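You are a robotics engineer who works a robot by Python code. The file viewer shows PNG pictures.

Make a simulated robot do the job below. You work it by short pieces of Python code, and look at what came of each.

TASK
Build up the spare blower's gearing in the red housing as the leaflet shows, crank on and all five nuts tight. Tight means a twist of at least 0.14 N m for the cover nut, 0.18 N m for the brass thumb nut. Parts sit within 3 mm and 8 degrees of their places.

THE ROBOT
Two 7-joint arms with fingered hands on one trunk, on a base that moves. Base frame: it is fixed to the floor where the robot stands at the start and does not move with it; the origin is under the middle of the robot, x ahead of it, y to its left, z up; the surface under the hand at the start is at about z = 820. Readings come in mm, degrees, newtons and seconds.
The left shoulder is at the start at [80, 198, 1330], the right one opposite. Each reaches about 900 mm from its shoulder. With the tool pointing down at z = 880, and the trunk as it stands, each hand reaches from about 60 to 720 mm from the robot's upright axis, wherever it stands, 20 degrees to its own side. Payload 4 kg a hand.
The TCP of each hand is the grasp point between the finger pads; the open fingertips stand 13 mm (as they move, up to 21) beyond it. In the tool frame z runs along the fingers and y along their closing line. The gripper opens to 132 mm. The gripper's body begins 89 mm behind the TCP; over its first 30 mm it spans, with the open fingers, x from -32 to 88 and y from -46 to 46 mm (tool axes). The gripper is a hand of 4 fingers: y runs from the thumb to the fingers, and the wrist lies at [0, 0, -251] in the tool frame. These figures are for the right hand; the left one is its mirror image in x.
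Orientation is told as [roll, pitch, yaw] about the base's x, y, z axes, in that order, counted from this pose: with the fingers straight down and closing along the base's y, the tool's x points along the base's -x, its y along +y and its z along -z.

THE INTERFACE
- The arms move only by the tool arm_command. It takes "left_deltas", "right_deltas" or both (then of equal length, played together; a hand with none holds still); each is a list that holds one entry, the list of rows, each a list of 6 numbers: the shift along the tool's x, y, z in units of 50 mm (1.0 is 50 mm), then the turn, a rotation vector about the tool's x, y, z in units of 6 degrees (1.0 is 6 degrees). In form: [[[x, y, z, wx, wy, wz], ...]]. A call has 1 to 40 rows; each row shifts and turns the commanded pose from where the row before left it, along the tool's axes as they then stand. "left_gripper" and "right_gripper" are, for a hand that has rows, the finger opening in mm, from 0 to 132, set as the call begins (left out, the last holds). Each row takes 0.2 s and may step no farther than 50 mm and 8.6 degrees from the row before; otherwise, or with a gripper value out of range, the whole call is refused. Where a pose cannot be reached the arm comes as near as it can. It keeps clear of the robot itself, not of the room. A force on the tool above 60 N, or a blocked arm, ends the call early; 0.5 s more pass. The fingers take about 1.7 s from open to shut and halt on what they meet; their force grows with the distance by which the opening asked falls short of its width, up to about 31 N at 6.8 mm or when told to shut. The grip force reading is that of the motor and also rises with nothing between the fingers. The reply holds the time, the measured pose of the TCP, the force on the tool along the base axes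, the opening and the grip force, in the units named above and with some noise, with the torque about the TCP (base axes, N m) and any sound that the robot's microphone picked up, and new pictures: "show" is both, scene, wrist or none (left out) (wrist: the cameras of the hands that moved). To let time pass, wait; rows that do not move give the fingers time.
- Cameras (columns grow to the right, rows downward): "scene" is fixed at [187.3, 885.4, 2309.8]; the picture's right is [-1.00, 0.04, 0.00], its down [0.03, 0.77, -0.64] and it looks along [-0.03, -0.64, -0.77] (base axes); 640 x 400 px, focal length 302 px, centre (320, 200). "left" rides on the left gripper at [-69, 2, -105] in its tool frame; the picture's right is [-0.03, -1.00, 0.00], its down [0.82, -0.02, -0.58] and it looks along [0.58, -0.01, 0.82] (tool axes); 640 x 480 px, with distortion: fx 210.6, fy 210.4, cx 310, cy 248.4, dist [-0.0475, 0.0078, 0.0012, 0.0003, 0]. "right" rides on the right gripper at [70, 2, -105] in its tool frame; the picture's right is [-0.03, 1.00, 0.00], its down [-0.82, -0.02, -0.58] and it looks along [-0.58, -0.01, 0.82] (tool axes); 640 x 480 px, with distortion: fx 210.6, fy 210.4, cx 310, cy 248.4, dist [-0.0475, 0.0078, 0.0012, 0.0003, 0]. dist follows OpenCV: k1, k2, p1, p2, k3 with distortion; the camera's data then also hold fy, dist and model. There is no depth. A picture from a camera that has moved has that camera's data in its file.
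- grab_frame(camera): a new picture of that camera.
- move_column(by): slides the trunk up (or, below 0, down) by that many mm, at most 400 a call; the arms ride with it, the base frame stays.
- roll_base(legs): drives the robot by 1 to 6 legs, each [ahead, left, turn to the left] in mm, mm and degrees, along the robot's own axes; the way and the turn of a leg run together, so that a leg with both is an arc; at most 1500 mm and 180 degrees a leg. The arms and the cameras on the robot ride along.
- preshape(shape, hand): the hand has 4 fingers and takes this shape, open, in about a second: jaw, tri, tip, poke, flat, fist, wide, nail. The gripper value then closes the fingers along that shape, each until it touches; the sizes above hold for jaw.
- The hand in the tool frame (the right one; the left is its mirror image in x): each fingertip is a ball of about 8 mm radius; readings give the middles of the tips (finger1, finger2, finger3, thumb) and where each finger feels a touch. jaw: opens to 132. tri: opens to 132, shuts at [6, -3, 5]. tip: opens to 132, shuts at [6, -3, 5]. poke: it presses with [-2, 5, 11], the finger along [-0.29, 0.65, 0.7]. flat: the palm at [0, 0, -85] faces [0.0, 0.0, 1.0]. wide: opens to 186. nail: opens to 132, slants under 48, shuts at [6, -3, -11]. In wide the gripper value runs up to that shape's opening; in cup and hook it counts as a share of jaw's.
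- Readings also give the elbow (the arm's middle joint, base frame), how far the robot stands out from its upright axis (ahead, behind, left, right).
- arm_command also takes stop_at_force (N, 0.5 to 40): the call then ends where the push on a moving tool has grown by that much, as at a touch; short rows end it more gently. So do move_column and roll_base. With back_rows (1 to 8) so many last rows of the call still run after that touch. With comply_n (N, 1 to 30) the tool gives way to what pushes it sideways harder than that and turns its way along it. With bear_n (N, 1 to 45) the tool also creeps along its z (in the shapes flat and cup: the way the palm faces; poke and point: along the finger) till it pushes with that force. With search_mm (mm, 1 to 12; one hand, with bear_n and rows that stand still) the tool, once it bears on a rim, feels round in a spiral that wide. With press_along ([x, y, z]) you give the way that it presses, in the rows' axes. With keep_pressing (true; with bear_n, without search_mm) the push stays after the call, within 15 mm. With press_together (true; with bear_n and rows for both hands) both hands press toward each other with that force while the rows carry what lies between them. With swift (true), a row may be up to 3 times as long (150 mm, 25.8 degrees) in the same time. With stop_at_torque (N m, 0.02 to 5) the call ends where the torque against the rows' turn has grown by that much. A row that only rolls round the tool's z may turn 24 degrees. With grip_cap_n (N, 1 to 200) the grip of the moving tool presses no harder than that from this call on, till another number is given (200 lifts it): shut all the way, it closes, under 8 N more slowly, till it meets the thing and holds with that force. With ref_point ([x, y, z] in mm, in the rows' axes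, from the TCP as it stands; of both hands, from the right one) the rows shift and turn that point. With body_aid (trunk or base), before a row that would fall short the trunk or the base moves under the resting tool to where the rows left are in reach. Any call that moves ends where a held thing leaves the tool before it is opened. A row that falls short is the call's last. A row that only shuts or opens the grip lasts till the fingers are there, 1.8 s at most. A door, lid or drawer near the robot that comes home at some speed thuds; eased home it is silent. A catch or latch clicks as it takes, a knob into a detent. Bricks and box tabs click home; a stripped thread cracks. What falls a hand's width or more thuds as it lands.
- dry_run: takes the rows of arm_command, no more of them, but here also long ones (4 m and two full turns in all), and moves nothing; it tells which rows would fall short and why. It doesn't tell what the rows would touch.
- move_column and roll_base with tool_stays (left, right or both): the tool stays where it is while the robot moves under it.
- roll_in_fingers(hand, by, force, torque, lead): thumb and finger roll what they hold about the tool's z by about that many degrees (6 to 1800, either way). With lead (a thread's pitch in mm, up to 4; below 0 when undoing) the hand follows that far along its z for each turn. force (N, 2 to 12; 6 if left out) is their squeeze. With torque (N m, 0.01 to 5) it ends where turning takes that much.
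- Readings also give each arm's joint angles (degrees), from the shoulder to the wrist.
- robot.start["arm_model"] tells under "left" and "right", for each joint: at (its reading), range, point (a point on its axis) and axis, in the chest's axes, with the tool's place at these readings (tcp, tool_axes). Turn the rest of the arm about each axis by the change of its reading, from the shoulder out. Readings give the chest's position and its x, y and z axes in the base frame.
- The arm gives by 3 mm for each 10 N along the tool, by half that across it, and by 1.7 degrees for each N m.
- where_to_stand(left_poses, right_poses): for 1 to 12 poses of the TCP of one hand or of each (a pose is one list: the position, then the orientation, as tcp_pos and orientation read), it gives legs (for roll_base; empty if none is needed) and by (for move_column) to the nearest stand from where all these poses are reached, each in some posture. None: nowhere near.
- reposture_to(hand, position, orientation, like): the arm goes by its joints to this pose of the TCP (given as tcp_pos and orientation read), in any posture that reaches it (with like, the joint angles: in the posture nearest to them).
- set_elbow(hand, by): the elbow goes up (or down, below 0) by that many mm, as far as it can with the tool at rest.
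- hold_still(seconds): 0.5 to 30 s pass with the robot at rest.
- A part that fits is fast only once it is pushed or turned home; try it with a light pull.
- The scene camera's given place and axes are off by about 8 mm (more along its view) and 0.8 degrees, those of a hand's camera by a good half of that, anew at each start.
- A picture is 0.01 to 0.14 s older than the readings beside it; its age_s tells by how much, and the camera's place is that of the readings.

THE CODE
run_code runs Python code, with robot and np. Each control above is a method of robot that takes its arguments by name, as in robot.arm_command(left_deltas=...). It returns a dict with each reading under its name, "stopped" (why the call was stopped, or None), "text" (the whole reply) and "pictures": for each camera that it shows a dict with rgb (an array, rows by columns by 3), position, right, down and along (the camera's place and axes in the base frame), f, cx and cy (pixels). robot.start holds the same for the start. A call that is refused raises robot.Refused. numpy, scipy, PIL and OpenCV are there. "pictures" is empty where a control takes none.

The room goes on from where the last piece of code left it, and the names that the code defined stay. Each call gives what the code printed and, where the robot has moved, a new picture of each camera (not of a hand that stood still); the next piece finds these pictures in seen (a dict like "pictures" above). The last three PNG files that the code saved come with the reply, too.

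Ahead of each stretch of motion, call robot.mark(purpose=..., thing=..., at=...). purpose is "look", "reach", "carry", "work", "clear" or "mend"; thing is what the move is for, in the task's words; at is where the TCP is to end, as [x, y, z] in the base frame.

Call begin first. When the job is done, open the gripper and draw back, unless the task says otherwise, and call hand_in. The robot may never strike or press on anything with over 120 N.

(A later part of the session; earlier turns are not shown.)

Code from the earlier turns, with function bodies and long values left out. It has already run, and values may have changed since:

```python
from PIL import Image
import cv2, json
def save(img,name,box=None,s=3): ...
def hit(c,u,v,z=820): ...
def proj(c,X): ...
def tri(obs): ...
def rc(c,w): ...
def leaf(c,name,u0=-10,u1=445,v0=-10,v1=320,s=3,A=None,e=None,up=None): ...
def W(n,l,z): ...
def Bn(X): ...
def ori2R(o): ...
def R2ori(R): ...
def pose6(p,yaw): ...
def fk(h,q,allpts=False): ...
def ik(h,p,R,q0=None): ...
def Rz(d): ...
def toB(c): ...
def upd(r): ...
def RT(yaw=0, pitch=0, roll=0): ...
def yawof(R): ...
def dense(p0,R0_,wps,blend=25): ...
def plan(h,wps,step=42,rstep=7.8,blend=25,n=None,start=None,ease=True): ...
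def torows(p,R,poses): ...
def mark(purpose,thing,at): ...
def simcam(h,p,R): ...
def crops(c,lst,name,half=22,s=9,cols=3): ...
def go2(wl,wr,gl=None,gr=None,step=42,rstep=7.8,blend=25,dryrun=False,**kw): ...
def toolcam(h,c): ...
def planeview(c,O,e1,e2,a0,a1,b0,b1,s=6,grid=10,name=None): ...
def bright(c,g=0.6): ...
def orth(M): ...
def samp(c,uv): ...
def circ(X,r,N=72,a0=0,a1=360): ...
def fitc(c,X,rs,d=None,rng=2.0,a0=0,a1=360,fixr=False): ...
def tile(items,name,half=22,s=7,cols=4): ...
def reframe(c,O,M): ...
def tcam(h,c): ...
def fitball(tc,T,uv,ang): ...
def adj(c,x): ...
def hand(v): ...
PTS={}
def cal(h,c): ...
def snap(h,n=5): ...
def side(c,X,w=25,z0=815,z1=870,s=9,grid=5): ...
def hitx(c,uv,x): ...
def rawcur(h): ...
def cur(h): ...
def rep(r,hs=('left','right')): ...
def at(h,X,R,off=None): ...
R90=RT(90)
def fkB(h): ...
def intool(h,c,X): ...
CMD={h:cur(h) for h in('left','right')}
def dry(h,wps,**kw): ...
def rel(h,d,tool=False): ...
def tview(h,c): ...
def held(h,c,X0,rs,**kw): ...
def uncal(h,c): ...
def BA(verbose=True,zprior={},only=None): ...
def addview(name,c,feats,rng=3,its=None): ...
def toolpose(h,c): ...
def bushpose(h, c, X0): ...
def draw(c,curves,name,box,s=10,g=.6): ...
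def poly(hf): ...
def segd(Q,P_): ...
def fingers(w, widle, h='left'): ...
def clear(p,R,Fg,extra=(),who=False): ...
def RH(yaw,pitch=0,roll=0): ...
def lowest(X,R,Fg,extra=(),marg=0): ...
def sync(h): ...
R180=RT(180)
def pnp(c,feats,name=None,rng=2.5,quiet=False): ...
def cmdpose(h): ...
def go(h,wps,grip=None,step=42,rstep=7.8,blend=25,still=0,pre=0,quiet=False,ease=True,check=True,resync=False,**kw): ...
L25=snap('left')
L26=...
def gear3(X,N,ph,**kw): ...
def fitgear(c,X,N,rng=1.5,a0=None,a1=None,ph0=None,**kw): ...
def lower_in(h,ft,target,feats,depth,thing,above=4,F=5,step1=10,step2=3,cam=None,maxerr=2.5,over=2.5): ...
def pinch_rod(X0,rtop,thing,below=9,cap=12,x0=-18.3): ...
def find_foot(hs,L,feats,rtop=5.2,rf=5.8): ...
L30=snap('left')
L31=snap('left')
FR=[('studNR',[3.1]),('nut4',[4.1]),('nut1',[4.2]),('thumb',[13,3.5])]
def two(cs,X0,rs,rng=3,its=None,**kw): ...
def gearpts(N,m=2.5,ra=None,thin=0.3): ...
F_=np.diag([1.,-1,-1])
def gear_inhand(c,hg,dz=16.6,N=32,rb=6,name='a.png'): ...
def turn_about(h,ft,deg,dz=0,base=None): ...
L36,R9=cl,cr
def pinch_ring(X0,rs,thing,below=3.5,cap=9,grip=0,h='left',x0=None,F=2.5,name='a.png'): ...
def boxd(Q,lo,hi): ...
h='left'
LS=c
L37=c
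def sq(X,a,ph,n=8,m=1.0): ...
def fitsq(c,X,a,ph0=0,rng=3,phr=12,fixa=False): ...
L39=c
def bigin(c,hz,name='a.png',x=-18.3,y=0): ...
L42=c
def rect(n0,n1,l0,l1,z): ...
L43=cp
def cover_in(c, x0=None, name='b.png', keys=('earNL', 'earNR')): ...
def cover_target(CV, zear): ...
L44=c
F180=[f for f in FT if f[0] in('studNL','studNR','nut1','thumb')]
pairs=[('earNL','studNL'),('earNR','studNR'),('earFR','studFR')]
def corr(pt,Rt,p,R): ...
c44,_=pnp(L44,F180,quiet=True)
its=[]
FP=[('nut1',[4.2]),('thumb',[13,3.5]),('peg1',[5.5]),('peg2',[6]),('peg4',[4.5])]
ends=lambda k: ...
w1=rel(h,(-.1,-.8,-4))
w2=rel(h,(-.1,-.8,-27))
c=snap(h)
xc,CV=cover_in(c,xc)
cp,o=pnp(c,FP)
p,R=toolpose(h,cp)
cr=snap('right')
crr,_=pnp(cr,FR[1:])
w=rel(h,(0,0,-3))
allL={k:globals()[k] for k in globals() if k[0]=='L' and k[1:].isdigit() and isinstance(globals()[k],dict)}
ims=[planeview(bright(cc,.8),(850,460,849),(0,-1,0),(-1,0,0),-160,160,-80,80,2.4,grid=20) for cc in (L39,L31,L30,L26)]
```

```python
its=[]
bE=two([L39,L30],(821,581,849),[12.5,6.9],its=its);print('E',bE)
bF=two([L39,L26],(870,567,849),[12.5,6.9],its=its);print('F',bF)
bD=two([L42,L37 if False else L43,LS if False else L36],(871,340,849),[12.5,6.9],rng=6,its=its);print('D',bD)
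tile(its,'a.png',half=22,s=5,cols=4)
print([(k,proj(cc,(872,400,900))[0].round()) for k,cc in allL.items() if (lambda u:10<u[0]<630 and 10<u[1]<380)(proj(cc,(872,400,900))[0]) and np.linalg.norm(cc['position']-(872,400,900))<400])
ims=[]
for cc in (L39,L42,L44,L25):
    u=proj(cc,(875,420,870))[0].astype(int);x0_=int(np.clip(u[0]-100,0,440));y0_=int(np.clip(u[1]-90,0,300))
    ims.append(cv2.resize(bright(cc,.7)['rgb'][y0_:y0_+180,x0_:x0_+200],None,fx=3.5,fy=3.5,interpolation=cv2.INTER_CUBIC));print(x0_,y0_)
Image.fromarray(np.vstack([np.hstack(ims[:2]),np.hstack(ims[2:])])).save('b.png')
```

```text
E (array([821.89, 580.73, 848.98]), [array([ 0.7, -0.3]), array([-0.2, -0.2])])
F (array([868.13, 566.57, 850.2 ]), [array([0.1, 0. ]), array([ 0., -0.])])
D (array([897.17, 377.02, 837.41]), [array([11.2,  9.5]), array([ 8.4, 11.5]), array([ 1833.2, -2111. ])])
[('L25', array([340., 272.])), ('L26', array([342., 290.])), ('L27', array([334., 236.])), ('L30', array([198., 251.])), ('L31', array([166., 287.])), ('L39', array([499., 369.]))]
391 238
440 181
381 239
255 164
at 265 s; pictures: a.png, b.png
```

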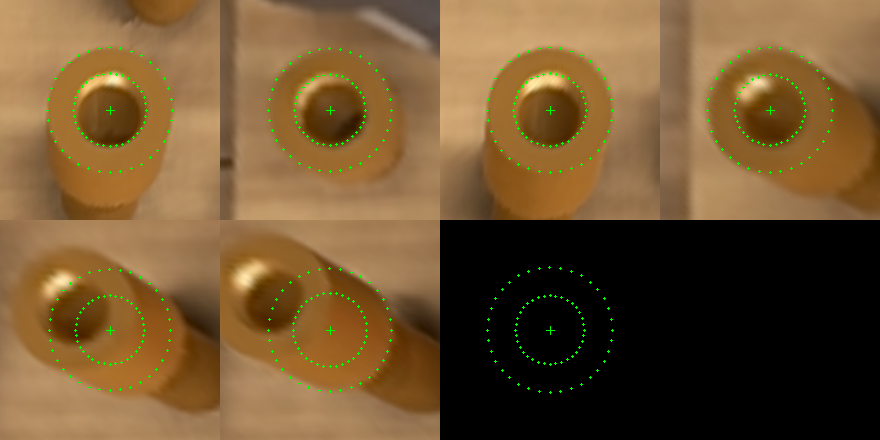

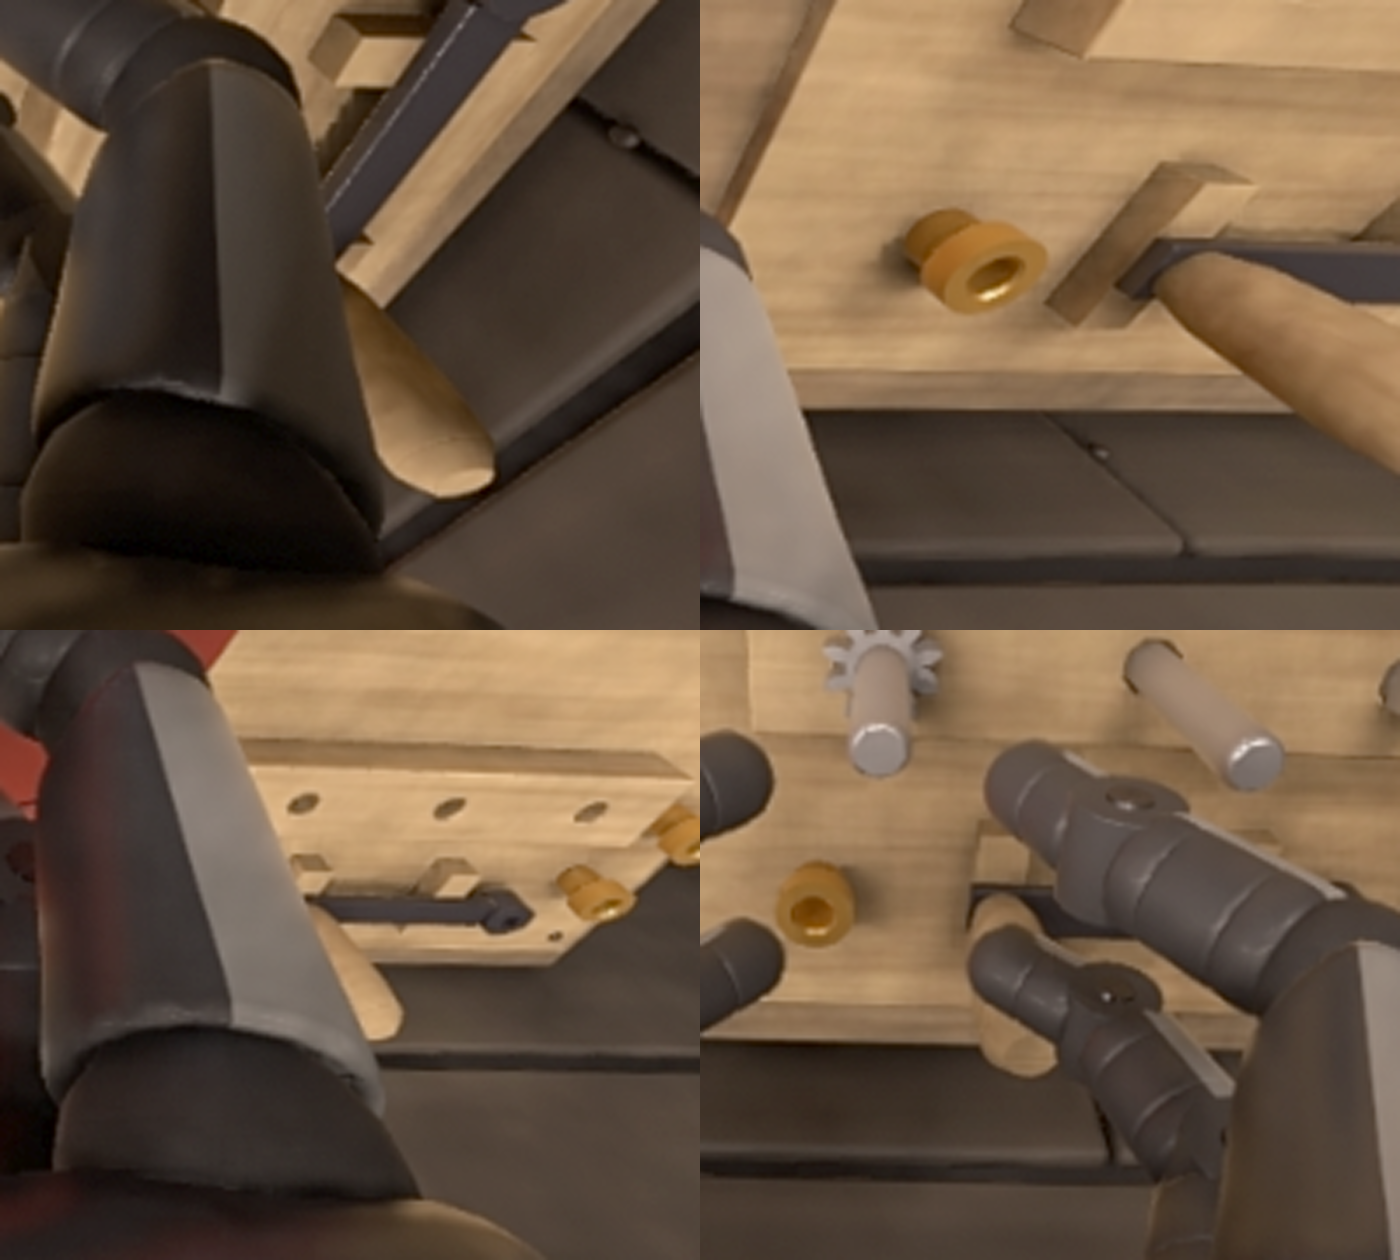

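```python
bD=tri([(L25,287.7,243.9),(L42,523.9,258.9)]);print('D',bD)
bD=two([L25,L42],bD[0]*[1,1,0]+[0,0,849],[12.5,6.9]);print(bD)
hT=tri([(L39,523.5,375.6),(L25,348.9,285.6),(c44,492.6,351.5)]);print('handle top',hT)
obs=[];ims=[]
for cc in (L39,L31,L30,c44):
    X0={id(L39):(883,520.5,849),id(L31):(881.5,520,849),id(L30):(882.5,521,849),id(c44):None}[id(cc)]
    if X0 is None: uv=(381+508/3.5-.4,239+(914-630)/3.5-.4)
    else: uv=proj(cc,X0)[0]
    obs.append((cc,*uv))
print('hub',tri(obs))
```

```text
D (array([879.52, 349.05, 848.04]), [array([-0.1,  0.8]), array([ 0.1, -1. ])])
(array([880.32, 348.23, 849.29]), [array([-0.1,  0.5]), array([ 0.1, -0.7])])
handle top (array([877.84, 410.05, 910.4 ]), [array([-3.4, -0.6]), array([ 3.6, -0.5]), array([-1.5,  1.4])])
hub (array([880.75, 520.92, 848.92]), [array([-2.3, -0.6]), array([ 0.9, -0.6]), array([ 0. , -1.3]), array([-0.3,  2. ])])
at 265 s; pictures: none, as the robot has not moved
```

```python
def clr(p,R,Fg,cyl=(),box=()):
    Q=p+Fg[:,:3]@R.T;best=(99,None)
    for nm,c_,rad,top in cyl:
        dh=np.linalg.norm(Q[:,:2]-np.array(c_)[:2],axis=1)-rad;dz=Q[:,2]-top
        d=(np.where((dh>0)&(dz>0),np.hypot(dh,dz),np.maximum(dh,dz))-Fg[:,3]).min();best=min(best,(round(d,1),nm))
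    for nm,lo,hi in box:
        d=(boxd(Q,np.array(lo),np.array(hi))-Fg[:,3]).min();best=min(best,(round(d,1),nm))
    return best
bD=np.array([880.2,348.3,849]);bE=np.array([821.9,580.7,849]);bF=np.array([868.1,566.6,849])
BOX=[('block',(777,336,800),(822,544,849)),('arm',(871,398,800),(891,521,847)),('sup1',(850,482,800),(902,497,841)),('sup2',(850,403,800),(902,420,841))]
CY=[('hub',(881,521),12,849),('handle',(880,410),12,912)]
for nm,X,cy in (('D',bD,[]),('F',bF,[('E',bE,12.5,849)]),('E',bE,[])):
    print(nm,[(y,clr(at(h,X-[0,0,4],RT(y)),RT(y),fingers(27.5,27.5),CY+cy,BOX)) for y in (60,90,120,150,180,195,210,225,240)])
S={k:PTS['seat'+k]*[1,1,0]+[0,0,914] for k in 'LMR'}
HB=[('rib',(591,112.8,800),(685,123,913))]
def hcy(done): return [(k,PTS[k],4,910.4) for k in('studFR','studNR','studFL','studNL')]+[('boss'+k,S[k],14.7,905) for k in 'LMR']+[('sh'+k,S[k],6,939 if k=='L' else 918) for k in 'LMR']+[('bush'+k,S[k],12.5,914) for k in done]
for k,done in (('L',''),('M','L'),('M','LR'),('R','LM')):
    print(k,done,[(y,clr(at(h,S[k]-[0,0,2.5],RT(y)),RT(y),fingers(24.5,24.5),[q for q in hcy(done) if q[0][-1]!=k or q[0][:4]=='stud'],HB),clr(at(h,S[k]-[0,0,2.5],RT(y)),RT(y),fingers(19,7),[q for q in hcy(done) if q[0][-1]!=k or q[0][:4]=='stud'],HB)[0]) for y in (90,120,135,150,180,210,225,240)])
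```

```text
D [(60, (np.float64(3.1), 'block')), (90, (np.float64(12.9), 'block')), (120, (np.float64(18.8), 'block')), (150, (np.float64(10.3), 'handle')), (180, (np.float64(-6.5), 'handle')), (195, (np.float64(-1.2), 'handle')), (210, (np.float64(-15.2), 'handle')), (225, (np.float64(-14.1), 'handle')), (240, (np.float64(-4.5), 'arm'))]
F [(60, (np.float64(-12.1), 'hub')), (90, (np.float64(-2.9), 'hub')), (120, (np.float64(-1.6), 'hub')), (150, (np.float64(-12.1), 'hub')), (180, (np.float64(-1.5), 'hub')), (195, (np.float64(-4.2), 'hub')), (210, (np.float64(-2.0), 'hub')), (225, (np.float64(4.8), 'hub')), (240, (np.float64(0.3), 'E'))]
E [(60, (np.float64(-2.6), 'block')), (90, (np.float64(-7.7), 'block')), (120, (np.float64(-8.3), 'block')), (150, (np.float64(0.2), 'block')), (180, (np.float64(-3.4), 'block')), (195, (np.float64(2.1), 'block')), (210, (np.float64(10.1), 'block')), (225, (np.float64(17.7), 'block')), (240, (np.float64(24.8), 'block'))]
L  [(90, (np.float64(-8.3), 'rib'), np.float64(-6.5)), (120, (np.float64(-2.6), 'rib'), np.float64(-6.5)), (135, (np.float64(-3.2), 'rib'), np.float64(-6.5)), (150, (np.float64(-6.8), 'rib'), np.float64(-4.4)), (180, (np.float64(-6.7), 'rib'), np.float64(-2.3)), (210, (np.float64(-3.6), 'rib'), np.float64(0.2)), (225, (np.float64(-0.0), 'rib'), np.float64(3.4)), (240, (np.float64(5.5), 'rib'), np.float64(8.0))]
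M L [(90, (np.float64(7.1), 'bossR'), np.float64(1.9)), (120, (np.float64(-5.6), 'shR'), np.float64(0.3)), (135, (np.float64(-6.7), 'shR'), np.float64(4.1)), (150, (np.float64(-2.4), 'rib'), np.float64(2.1)), (180, (np.float64(-6.7), 'rib'), np.float64(-0.6)), (210, (np.float64(-6.9), 'rib'), np.float64(-4.3)), (225, (np.float64(-3.7), 'shL'), np.float64(-6.5)), (240, (np.float64(-2.6), 'rib'), np.float64(-6.5))]
M LR [(90, (np.float64(7.1), 'bossR'), np.float64(-3.4)), (120, (np.float64(-10.6), 'bushR'), np.float64(-1.5)), (135, (np.float64(-8.1), 'bushR'), np.float64(3.6)), (150, (np.float64(-2.4), 'rib'), np.float64(2.1)), (180, (np.float64(-6.7), 'rib'), np.float64(-0.6)), (210, (np.float64(-6.9), 'rib'), np.float64(-4.3)), (225, (np.float64(-3.7), 'shL'), np.float64(-6.5)), (240, (np.float64(-2.6), 'rib'), np.float64(-6.5))]
R LM [(90, (np.float64(12.5), 'studNR'), np.float64(15.9)), (120, (np.float64(5.0), 'studFR'), np.float64(15.4)), (135, (np.float64(-0.8), 'studFR'), np.float64(10.6)), (150, (np.float64(2.5), 'studFR'), np.float64(7.6)), (180, (np.float64(5.5), 'bushM'), np.float64(7.0)), (210, (np.float64(-1.6), 'bushM'), np.float64(8.9)), (225, (np.float64(-8.9), 'bushM'), np.float64(2.8)), (240, (np.float64(-10.6), 'bushM'), np.float64(-2.1))]
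at 265 s; pictures: none, as the robot has not moved
```

```python
p0=CMD[h][0];p1=np.array([639.5,118,964.])
mark('clear','cover',p1)
r=go(h,[(p0+[0,0,25],CMD[h][1],10),(p1,R180)],grip=20,pre=1)
L45,_=pnp(snap(h),F180);R13,_=pnp(snap('right'),FR)
its=[]
for k in ('NL','NR'):
    X,rr=fitc(L45,PTS['stud'+k]*[1,1,0]+[0,0,900.6],[13]);print(k,X-PTS['stud'+k],rr);its.append((L45,X,rr,k))
X,rr=fitc(R13,PTS['studNR']*[1,1,0]+[0,0,900.6],[13]);print(X-PTS['studNR'],rr)
print(two([L45,R13],PTS['studNR']*[1,1,0]+[0,0,900.6],[13]))
print(two([L45,R13],S['R']-[0,0,9],[14.5]))
save(bright(L45,.8)['rgb'],'a.png',(120,90,500,310),3.2)
save(bright(R13,.8)['rgb'],'c.png',(440,60,640,280),5)
Ry=RT(115);pH=at(h,bD+[0,0,20],Ry)
wps=[(np.array([720,190,968]),RT(160),40),(pH+[-25,-25,55],RT(120),25),(pH,Ry)]
dry(h,wps)
```

```text
t 268.0 stopped None
 left p [638.4 117.  962.4] (raw [-1.  -0.   0.2]) ori [  -0.1    0.  -179.8] F [-0.3 -0.   0.9] T [-0.01 -0.    0.  ] w 19.5 gf 0.1 q [-49  -1  56  60 114 155  73]
  cmd [639.5 118.  964. ]
pnp shift [-0.47  0.18  0.09] rot [ 0.03 -0.08 -0.03] {'studNR': [0.3, 0.0], 'studNL': [-0.1, -0.1], 'nut1': [-0.0, -0.1], 'thumb': [-0.1, 0.1]}
pnp shift [ 0.99 -1.05  0.08] rot [-0.07 -0.02 -0.05] {'studNR': [0.0, -0.0], 'nut4': [0.1, 0.0], 'nut1': [-0.1, 0.1], 'thumb': [-0.1, 0.0]}
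NL [-0.32  0.32 -9.75] [12.99]
NR [-0.27  0.42 -9.88] [12.82]
[-0.89  0.69 -9.88] [13.03]
(array([582.57,  27.64, 900.9 ]), [array([0.1, 0.3]), array([ 0.2, -0.3])])
(array([636.78,  33.45, 906.4 ]), [array([ 0. , -0.1]), array([-0. ,  0.1])])
11 rows: every row is in reach
at 268 s; pictures: scene, left, a.png, c.png
```

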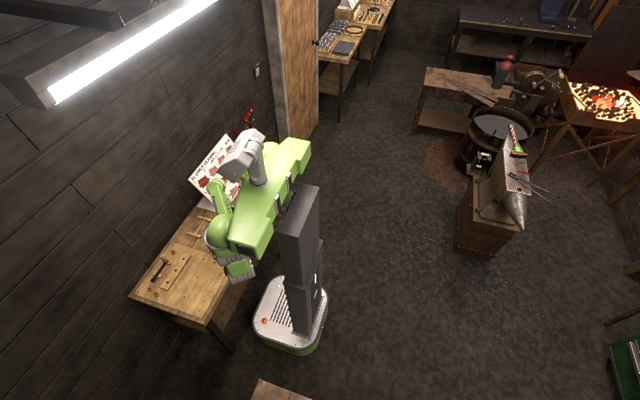

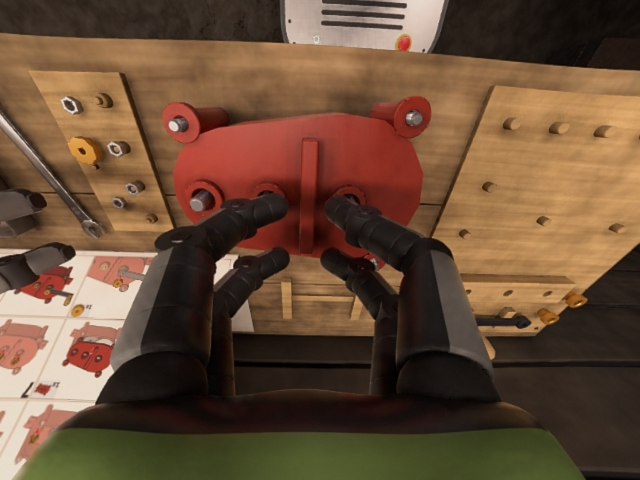

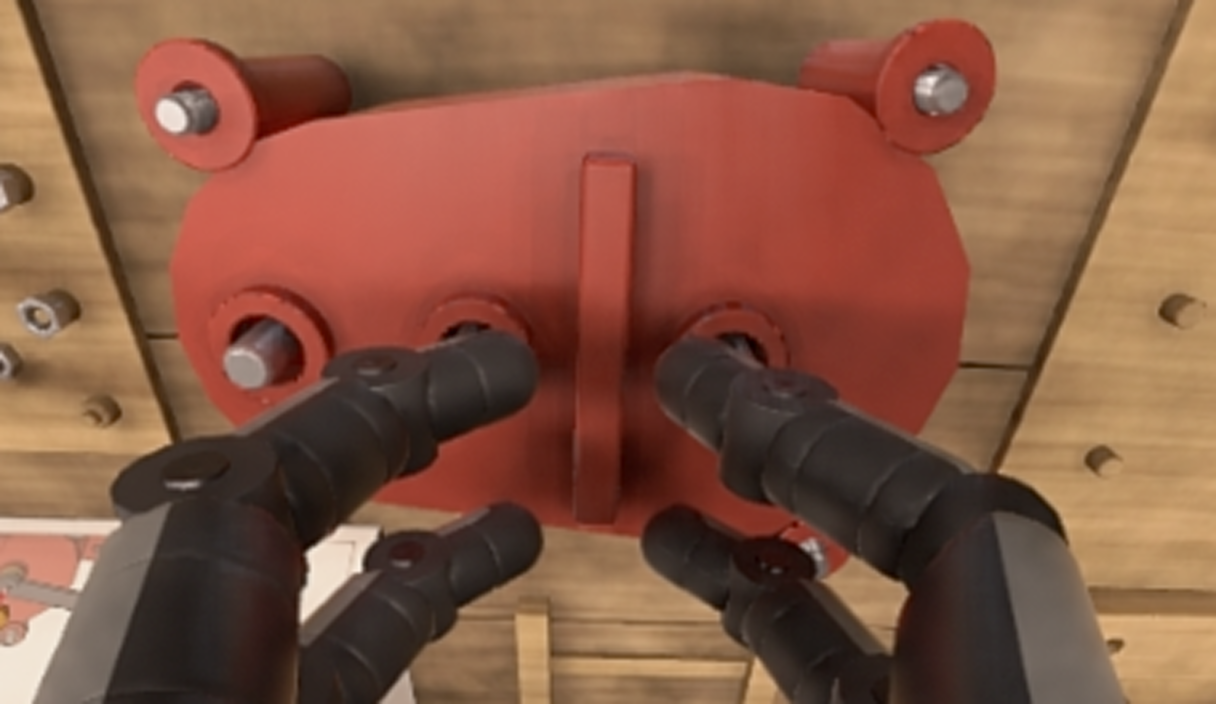

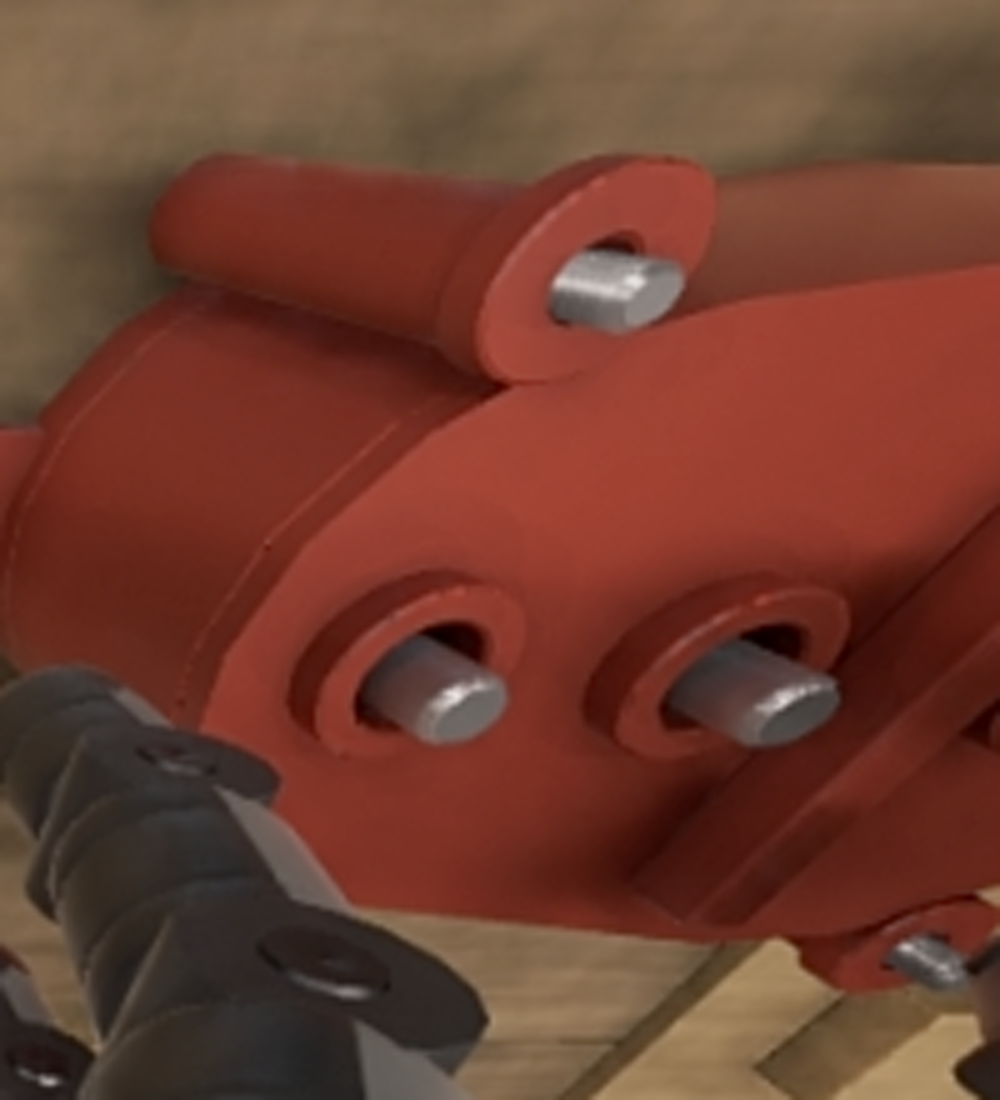

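```python
mark('reach','brass bush',pH)
r=go(h,wps,grip=41,still=1)
c=snap(h);L46=c;X,rr=fitc(c,bD,[12.5,6.9],rng=3);print(X,rr,intool(h,c,X))
u=proj(c,X)[0].astype(int);draw(c,[circ(X,q) for q in rr],'a.png',(u[0]-70,u[1]-50,u[0]+70,u[1]+60),6,.7);
```

```text
t 271.0 stopped None
 left p [887.3 333.3 873.2] (raw [-0.8 -0.8  0.5]) ori [ -0.2   0.3 115.2] F [-0.   0.3 -0.2] T [ 0.01  0.01 -0.01] w 40.0 gf 0.0 q [-13  29  34  28 144 111   2]
  cmd [887.8 331.9 874. ]
[880.01 350.46 849.  ] [12.59  6.56] [-18.79  -0.65  24.1 ]
at 271 s; pictures: scene, left, a.png
```

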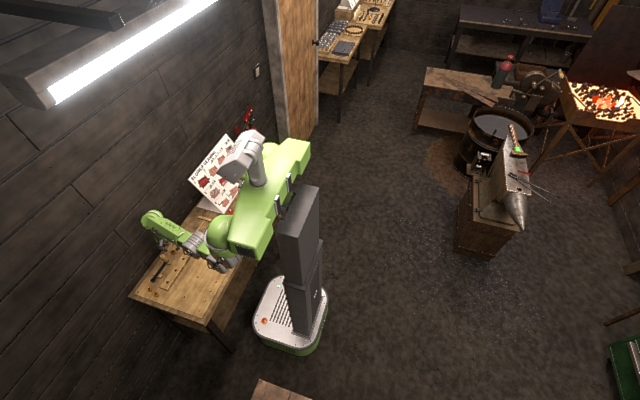

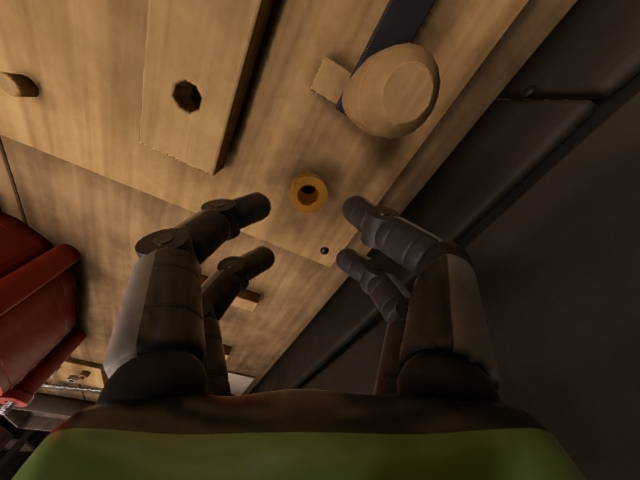

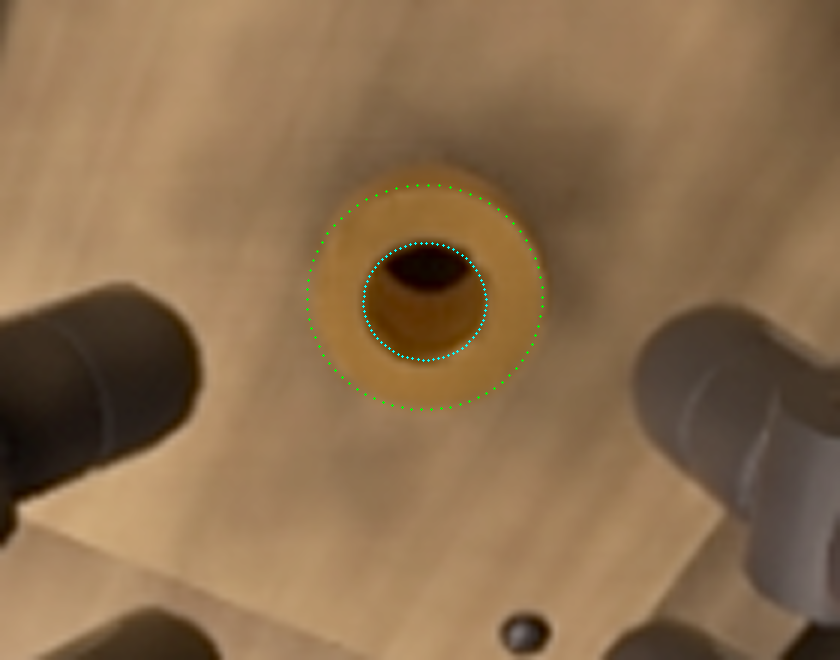

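```python
rb=[12.5,6.6]
hs=pinch_ring(X,rb,'brass bush',below=4,cap=10)
```

```text
[880.01 350.47 849.  ] [12.58  6.56] [-18.8   -0.65  24.1 ]
t 272.6 stopped None
 left p [887.2 333.9 851.1] (raw [ 0.4 -0.4 -1. ]) ori [ -0.2   0.3 115.3] F [-0.1 -0.4 -0.1] T [-0.04 -0.01  0.  ] w 40.0 gf 0.0 q [-13  31  30  28 146 107   4]
  cmd [888.1 332.8 850.9]
before closing [-17.41   0.01   1.  ] [12.28  6.55]
t 274.7 stopped None
 left p [887.2 333.9 851.3] (raw [ 0.5 -0.5 -1.1]) ori [ -0.3   0.3 115.3] F [-0.  -0.5 -0.2] T [ 0.    0.   -0.02] w 14.7 gf 9.8 q [-13  31  30  28 146 107   4]
 | left_mean force: [-0.15, 0.03, 0.13]
 | left_touch: [[-18.4, 11.8, 4.7], -, -, [-19.4, -13.0, 5.4]]
 | right_mean force: [0.05, 0.13, 0.17]
  cmd [888.1 332.8 850.9]
[[-17.8, 18.4, 5.2], [18.0, 5.6, 4.1], [18.2, -4.9, 4.9], [-17.7, -17.8, 5.6]]
[-17.16  -0.05   1.  ] [12.6   6.49]
at 275 s; pictures: scene, left, a.png
```

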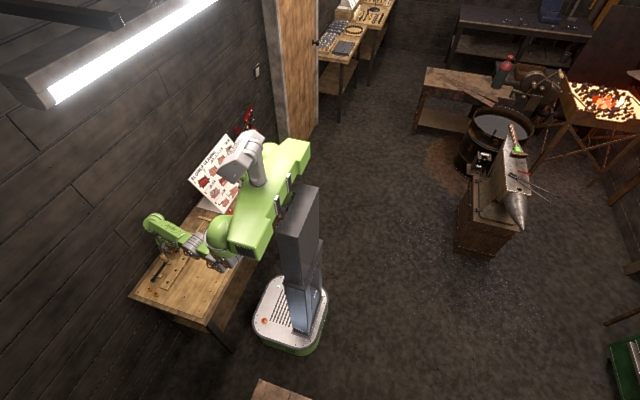

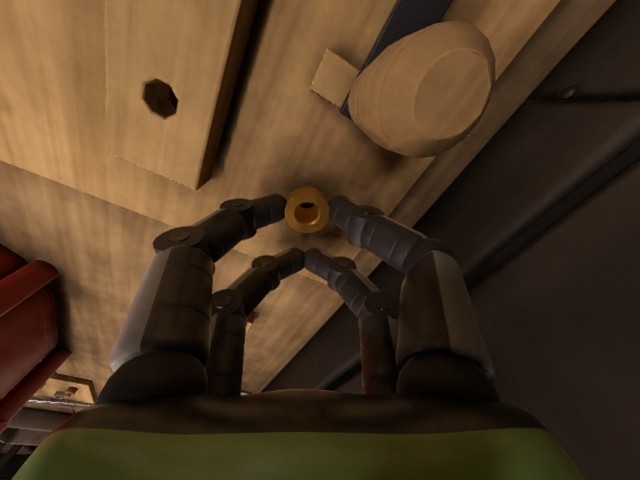

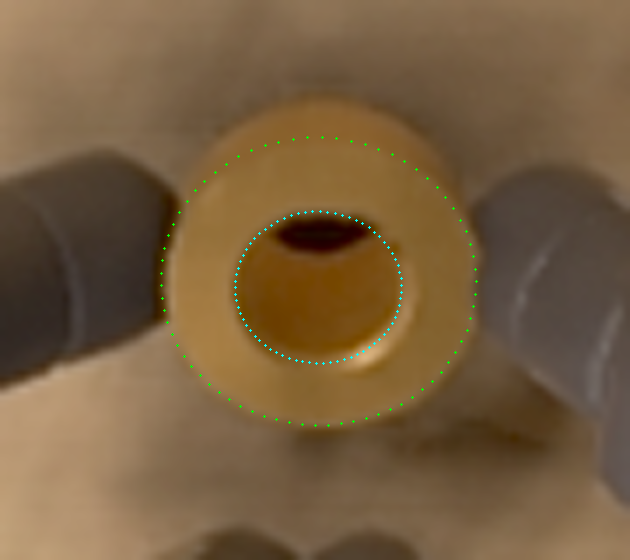

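```python
for k,X0 in (('R',(636.8,33.4)),('M',(637.6,85.7))):
    Xb,rr=fitc(R13,X0+(906.2,),[14.5],a0=150,a1=390);Xs,r2=fitc(R13,X0+(917.7,),[5],fixr=True);print(k,Xb,rr,Xs)
hs=np.array([-17.7,0,2.0]);ft=hs+[0,0,21]
topM=np.array([637.4,85.2,917.6])
pT=at(h,topM+[0,0,14],R90,ft);mark('carry','brass bush',pT)
p0=CMD[h][0]
r=go(h,[(p0+[0,0,45],Ry,15),(np.array([800,240,965]),RT(108),50),(np.array([700,95,972]),RT(93),30),(pT+[10,4,10],R90,10),(pT,R90)],still=1)
c=snap(h);L47=c;hs2,rr,it=held(h,c,hs,rb,rng=2);print(hs2,rr)
save(bright(c,.8)['rgb'],'a.png',(220,20,400,340),4)
R14,_=pnp(snap('right'),FR);save(bright(R14,.8)['rgb'],'c.png',(440,60,640,280),5)
```

```text
R [636.78  33.37 906.2 ] [14.5] [637.56  33.99 917.7 ]
M [637.11  86.67 906.2 ] [14.91] [638.61  87.03 917.7 ]
t 277.7 stopped None
 left p [636.7  67.2 953. ] (raw [0.3 0.1 0.1]) ori [-0.5 -0.1 90.2] F [-0.6 -0.3 -0.8] T [-0.04 -0.04 -0.03] w 14.8 gf 10.0 q [-54   5  62  40 128 137   2]
 | left_touch: [[-17.8, 11.8, 4.8], -, -, [-18.7, -13.6, 3.9]]
  cmd [637.4  67.5 954.6]
[-16.4   -0.25   2.  ] [12.56  6.15]
pnp shift [ 1.01 -0.97 -0.19] rot [-0.06 -0.04 -0.03] {'studNR': [-0.0, -0.0], 'nut4': [0.0, 0.1], 'nut1': [-0.1, 0.1], 'thumb': [-0.0, -0.0]}
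at 278 s; pictures: scene, left, a.png, c.png
```

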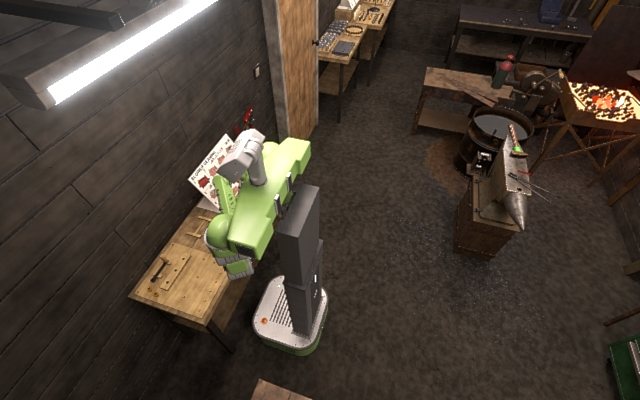

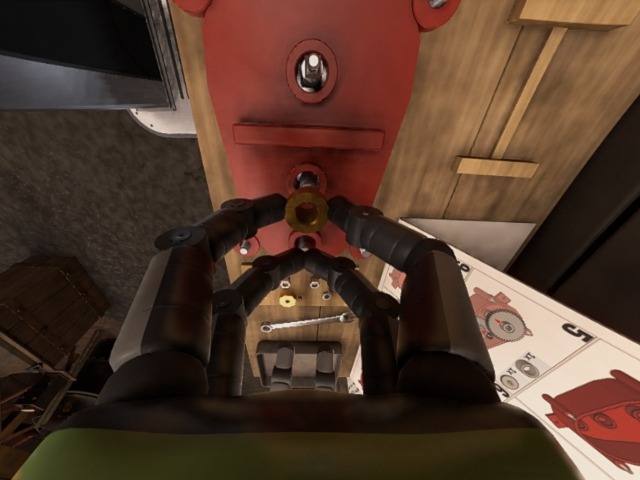

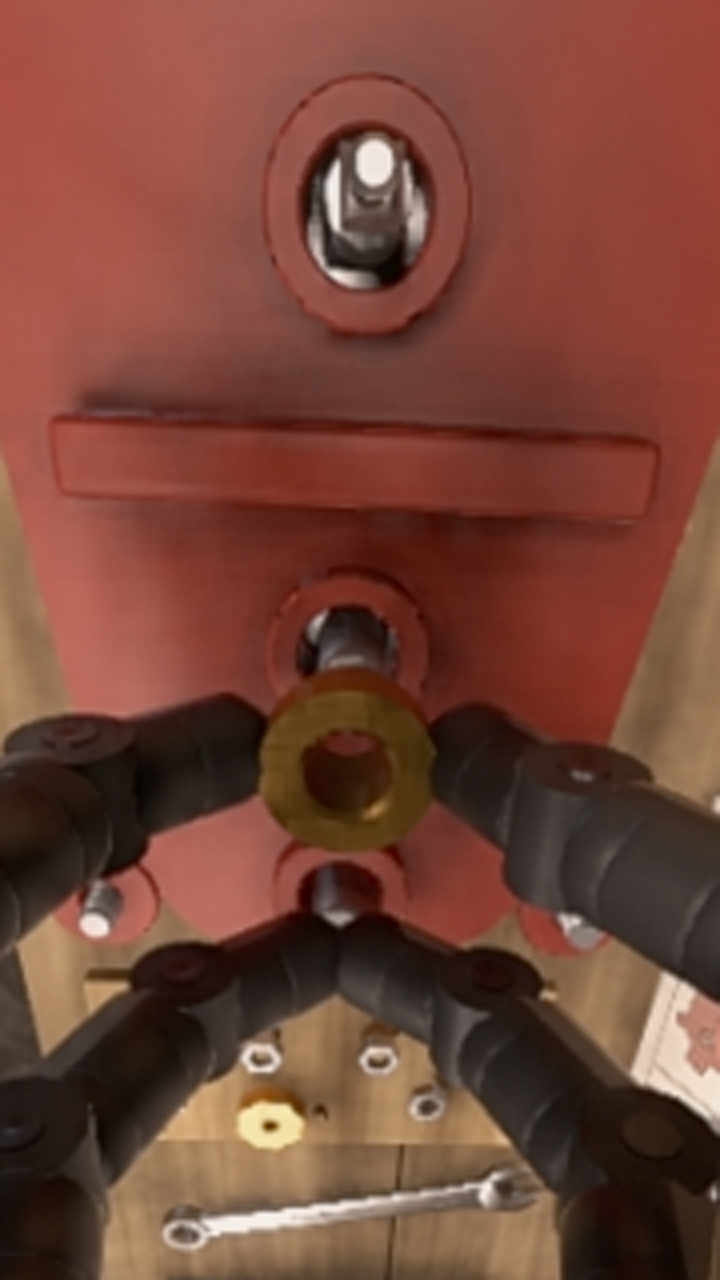

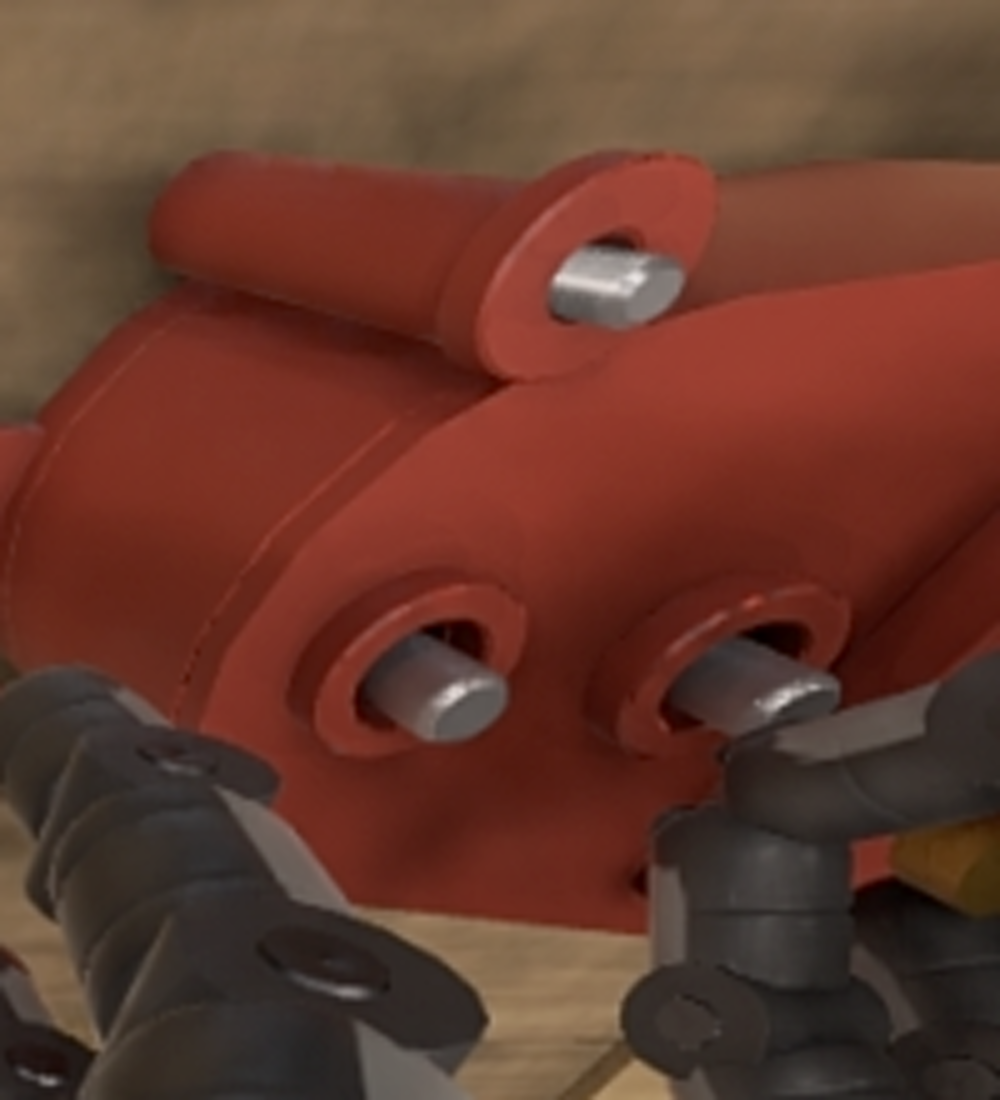

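```python
PTS['bL']=np.array([637.6,151.0,906.2]);PTS['bM']=np.array([637.6,85.7,906.2]);PTS['bR']=np.array([636.8,33.4,906.2])
its=[]
XL,rr=fitc(c,PTS['bL'],[14.6,9.6]);print(XL,rr);its.append((c,XL,rr,'L'))
XM,rr=fitc(c,PTS['bM'],[14.6,9.6],a0=-10,a1=190);print(XM,rr);its.append((c,XM,rr,'M'))
Xs,rr=fitc(c,(637.6,85.7,917.6),[5.2],a0=30,a1=150,fixr=True);print(Xs,rr);its.append((c,Xs,rr,'s'))
XN,rr=fitc(c,PTS['studNR'],[3.1]);print(XN-PTS['studNR'],rr);its.append((c,XN,rr,'NR'))
tile(its,'b.png',half=20,s=6,cols=4)
t=tview(h,c);cc=reframe(t,np.zeros(3),F_)
for z in (0,1,2,3):
    X1,r1=fitc(cc,F_@[-17,0,z],[12.5],rng=2);X2,r2=fitc(cc,F_@[-17,0,z+21],[6.3],a0=-45,a1=45,fixr=True,rng=2.5);print(z,F_@X1,r1,F_@X2)
draw(cc,[circ(X1,12.5),circ(X2,6.3)],'a.png',(270,170,345,245),11,.6);
```

```text
[638.05 151.55 906.2 ] [14.83  9.71]
[636.86  85.86 906.2 ] [14.78  9.53]
[637.53  83.31 917.6 ] [5.2]
[-0.03 -0.02  0.  ] [3.16]
0 [-17.2   -0.32   0.  ] [12.37] [-17.17  -0.4   21.  ]
1 [-16.74  -0.31   1.  ] [12.47] [-16.72  -0.42  22.  ]
2 [-16.25  -0.32   2.  ] [12.59] [-16.26  -0.45  23.  ]
3 [-15.77  -0.32   3.  ] [12.7] [-15.81  -0.44  24.  ]
at 278 s; pictures: b.png, a.png
```

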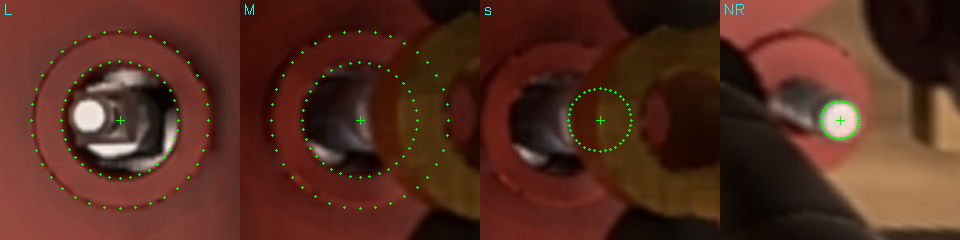

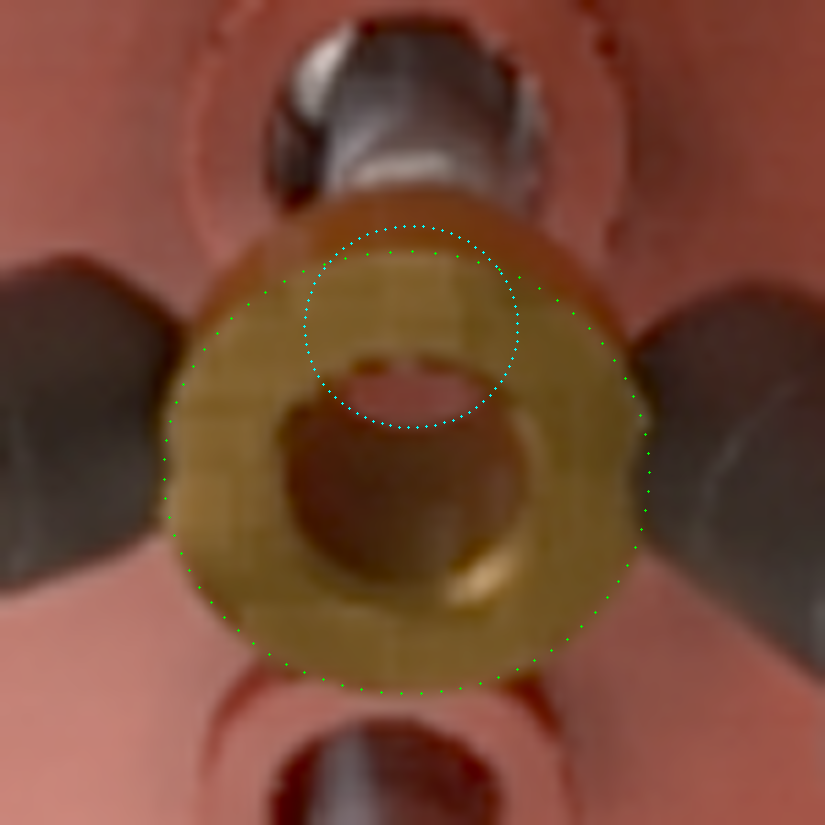

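```python
PTS['bL']=np.array([638.0,151.5,906.2]);PTS['bM']=np.array([637.0,85.9,906.2])
FB=[('bL',[14.8,9.7])]
hs=np.array([-16.65,-.35,1.2]);ft=hs+[0,0,21]
r,c=lower_in(h,ft,(637.5,85.7,917.6),FB,3,'brass bush',above=3,F=3,cam=c,step1=6,step2=2.5,over=1)
p,R=toolpose(h,c)
hs2,rr,it=held(h,c,hs,rb,rng=2);print(hs2,rr)
draw(c,[circ(PTS['bM'],9.6),circ(p+R@hs,12.5),circ(p+R@ft,6.3)],'a.png',(250,140,370,260),7,.6);
```

```text
t 278.6 stopped None
 left p [636.3  67.7 942.8] (raw [ 1.   1.2 -0.5]) ori [-0.3 -0.2 90.3] F [ 0.4 -0.1 -0.5] T [-0.01  0.02 -0.05] w 14.8 gf 9.9 q [-53   5  60  41 129 136   3]
 | left_touch: [[-18.2, 11.8, 5.6], -, -, [-19.1, -12.7, 3.7]]
  cmd [637.7  69.3 944.4]
pnp shift [1.07 1.6  0.08] rot [0.05 0.02 0.02] {'bL': [0.1, -0.1]}
foot [637.88  86.07 920.7 ] err [-0.38 -0.37 -3.1 ]
t 279.5 stopped None
 left p [636.   67.6 936.4] (raw [ 0.4  0.7 -0.2]) ori [-0.4 -0.2 90.1] F [ 0.6  0.2 -0.1] T [0.02 0.01 0.02] w 14.8 gf 10.4 q [-54   5  59  42 130 134   3]
 | left_touch: [[-18.0, 11.5, 4.8], -, -, [-18.9, -13.0, 3.4]]
  cmd [637.3  68.9 937.3]
pnp shift [0.83 0.81 0.09] rot [0.03 0.02 0.02] {'bL': [0.1, -0.1]}
foot now [637.31  85.21 914.33] depth 3.3
[-16.98  -0.29   1.2 ] [12.6   6.19]
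at 280 s; pictures: scene, left, a.png
```

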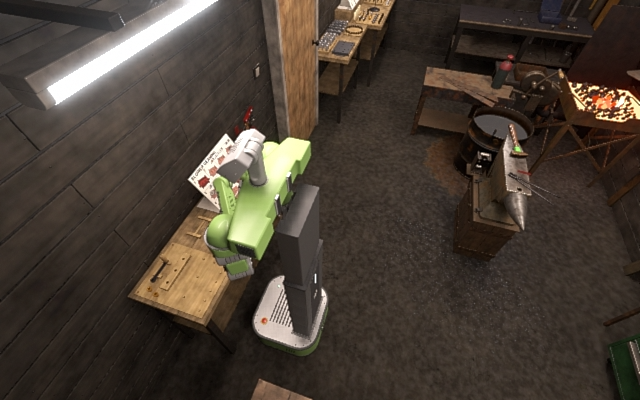

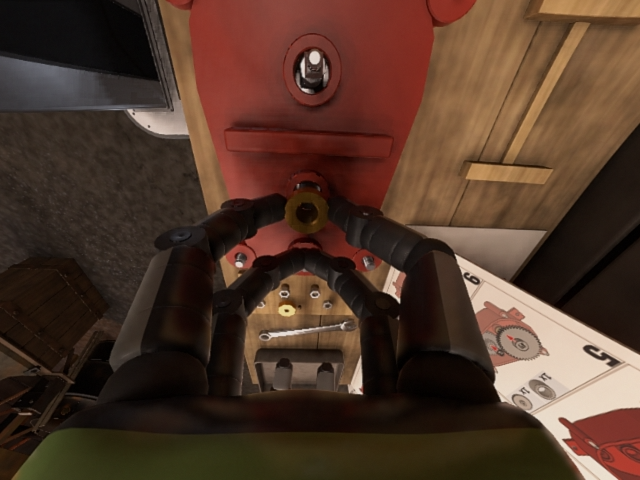

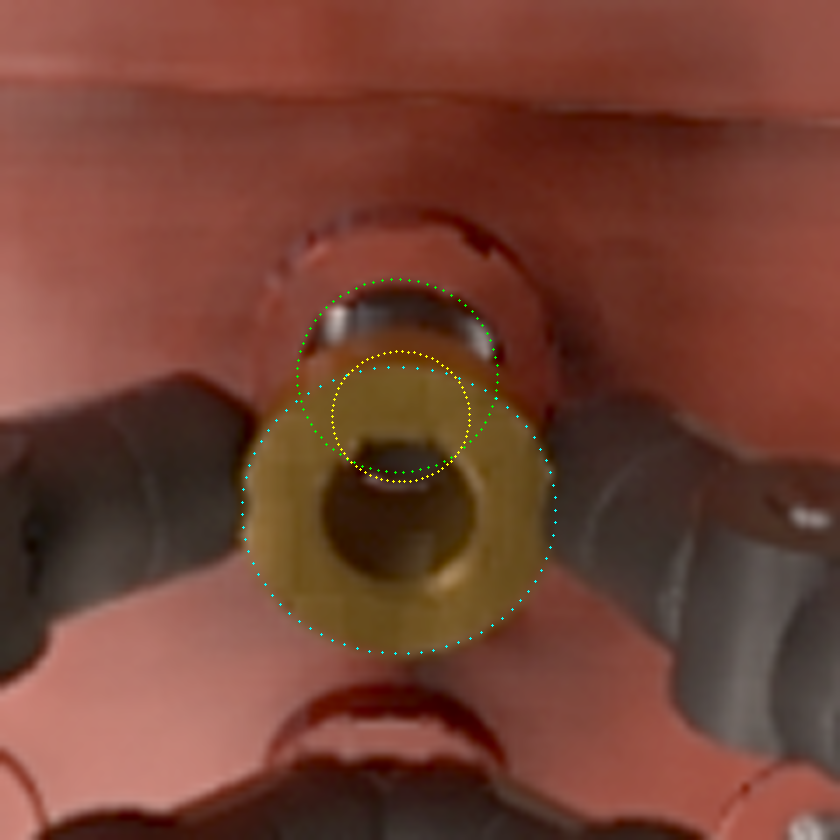

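```python
w=rel(h,(-.1,.4,-19.5));mark('work','brass bush',w[0])
r=go(h,[w],step=3.5,stop_at_force=3,ease=False)
c,o=pnp(snap(h),FB);p,R=toolpose(h,c);hs2,rr,it=held(h,c,hs,rb,rng=2);print(hs2,rr,p+R@hs2)
draw(c,[circ(PTS['bM'],14.7),circ(p+R@hs2,12.5)],'a.png',(250,140,370,260),7,.6);
```

```text
t 281.4 stopped stopped in row 6 (left hand): the force on the tool changed by as much as was asked; the commanded pose now lies on the row's line, as far along as the tool got
 left p [636.2  67.5 921.3] (raw [ 0.6  1.5 -1.9]) ori [-0.3 -0.  90.3] F [ 0.2  0.2 -0.3] T [-0.    0.06 -0.02] w 14.8 gf 10.2 q [-54   5  56  43 132 132   5]
 | left_touch: [[-18.2, 11.4, 5.0], -, -, [-19.1, -12.8, 4.3]]
 | stopped in row 6 (left hand): the force on the tool changed by as much as was asked; the commanded pose now lies on the row's line, as far along as the tool got
  cmd [637.2  69.3 917.8]
pnp shift [0.36 0.61 0.08] rot [0.02 0.01 0.01] {'bL': [0.0, -0.1]}
[-16.68  -0.42   1.2 ] [12.6   5.96] [636.93  84.79 920.17]
at 281 s; pictures: scene, left, a.png
```

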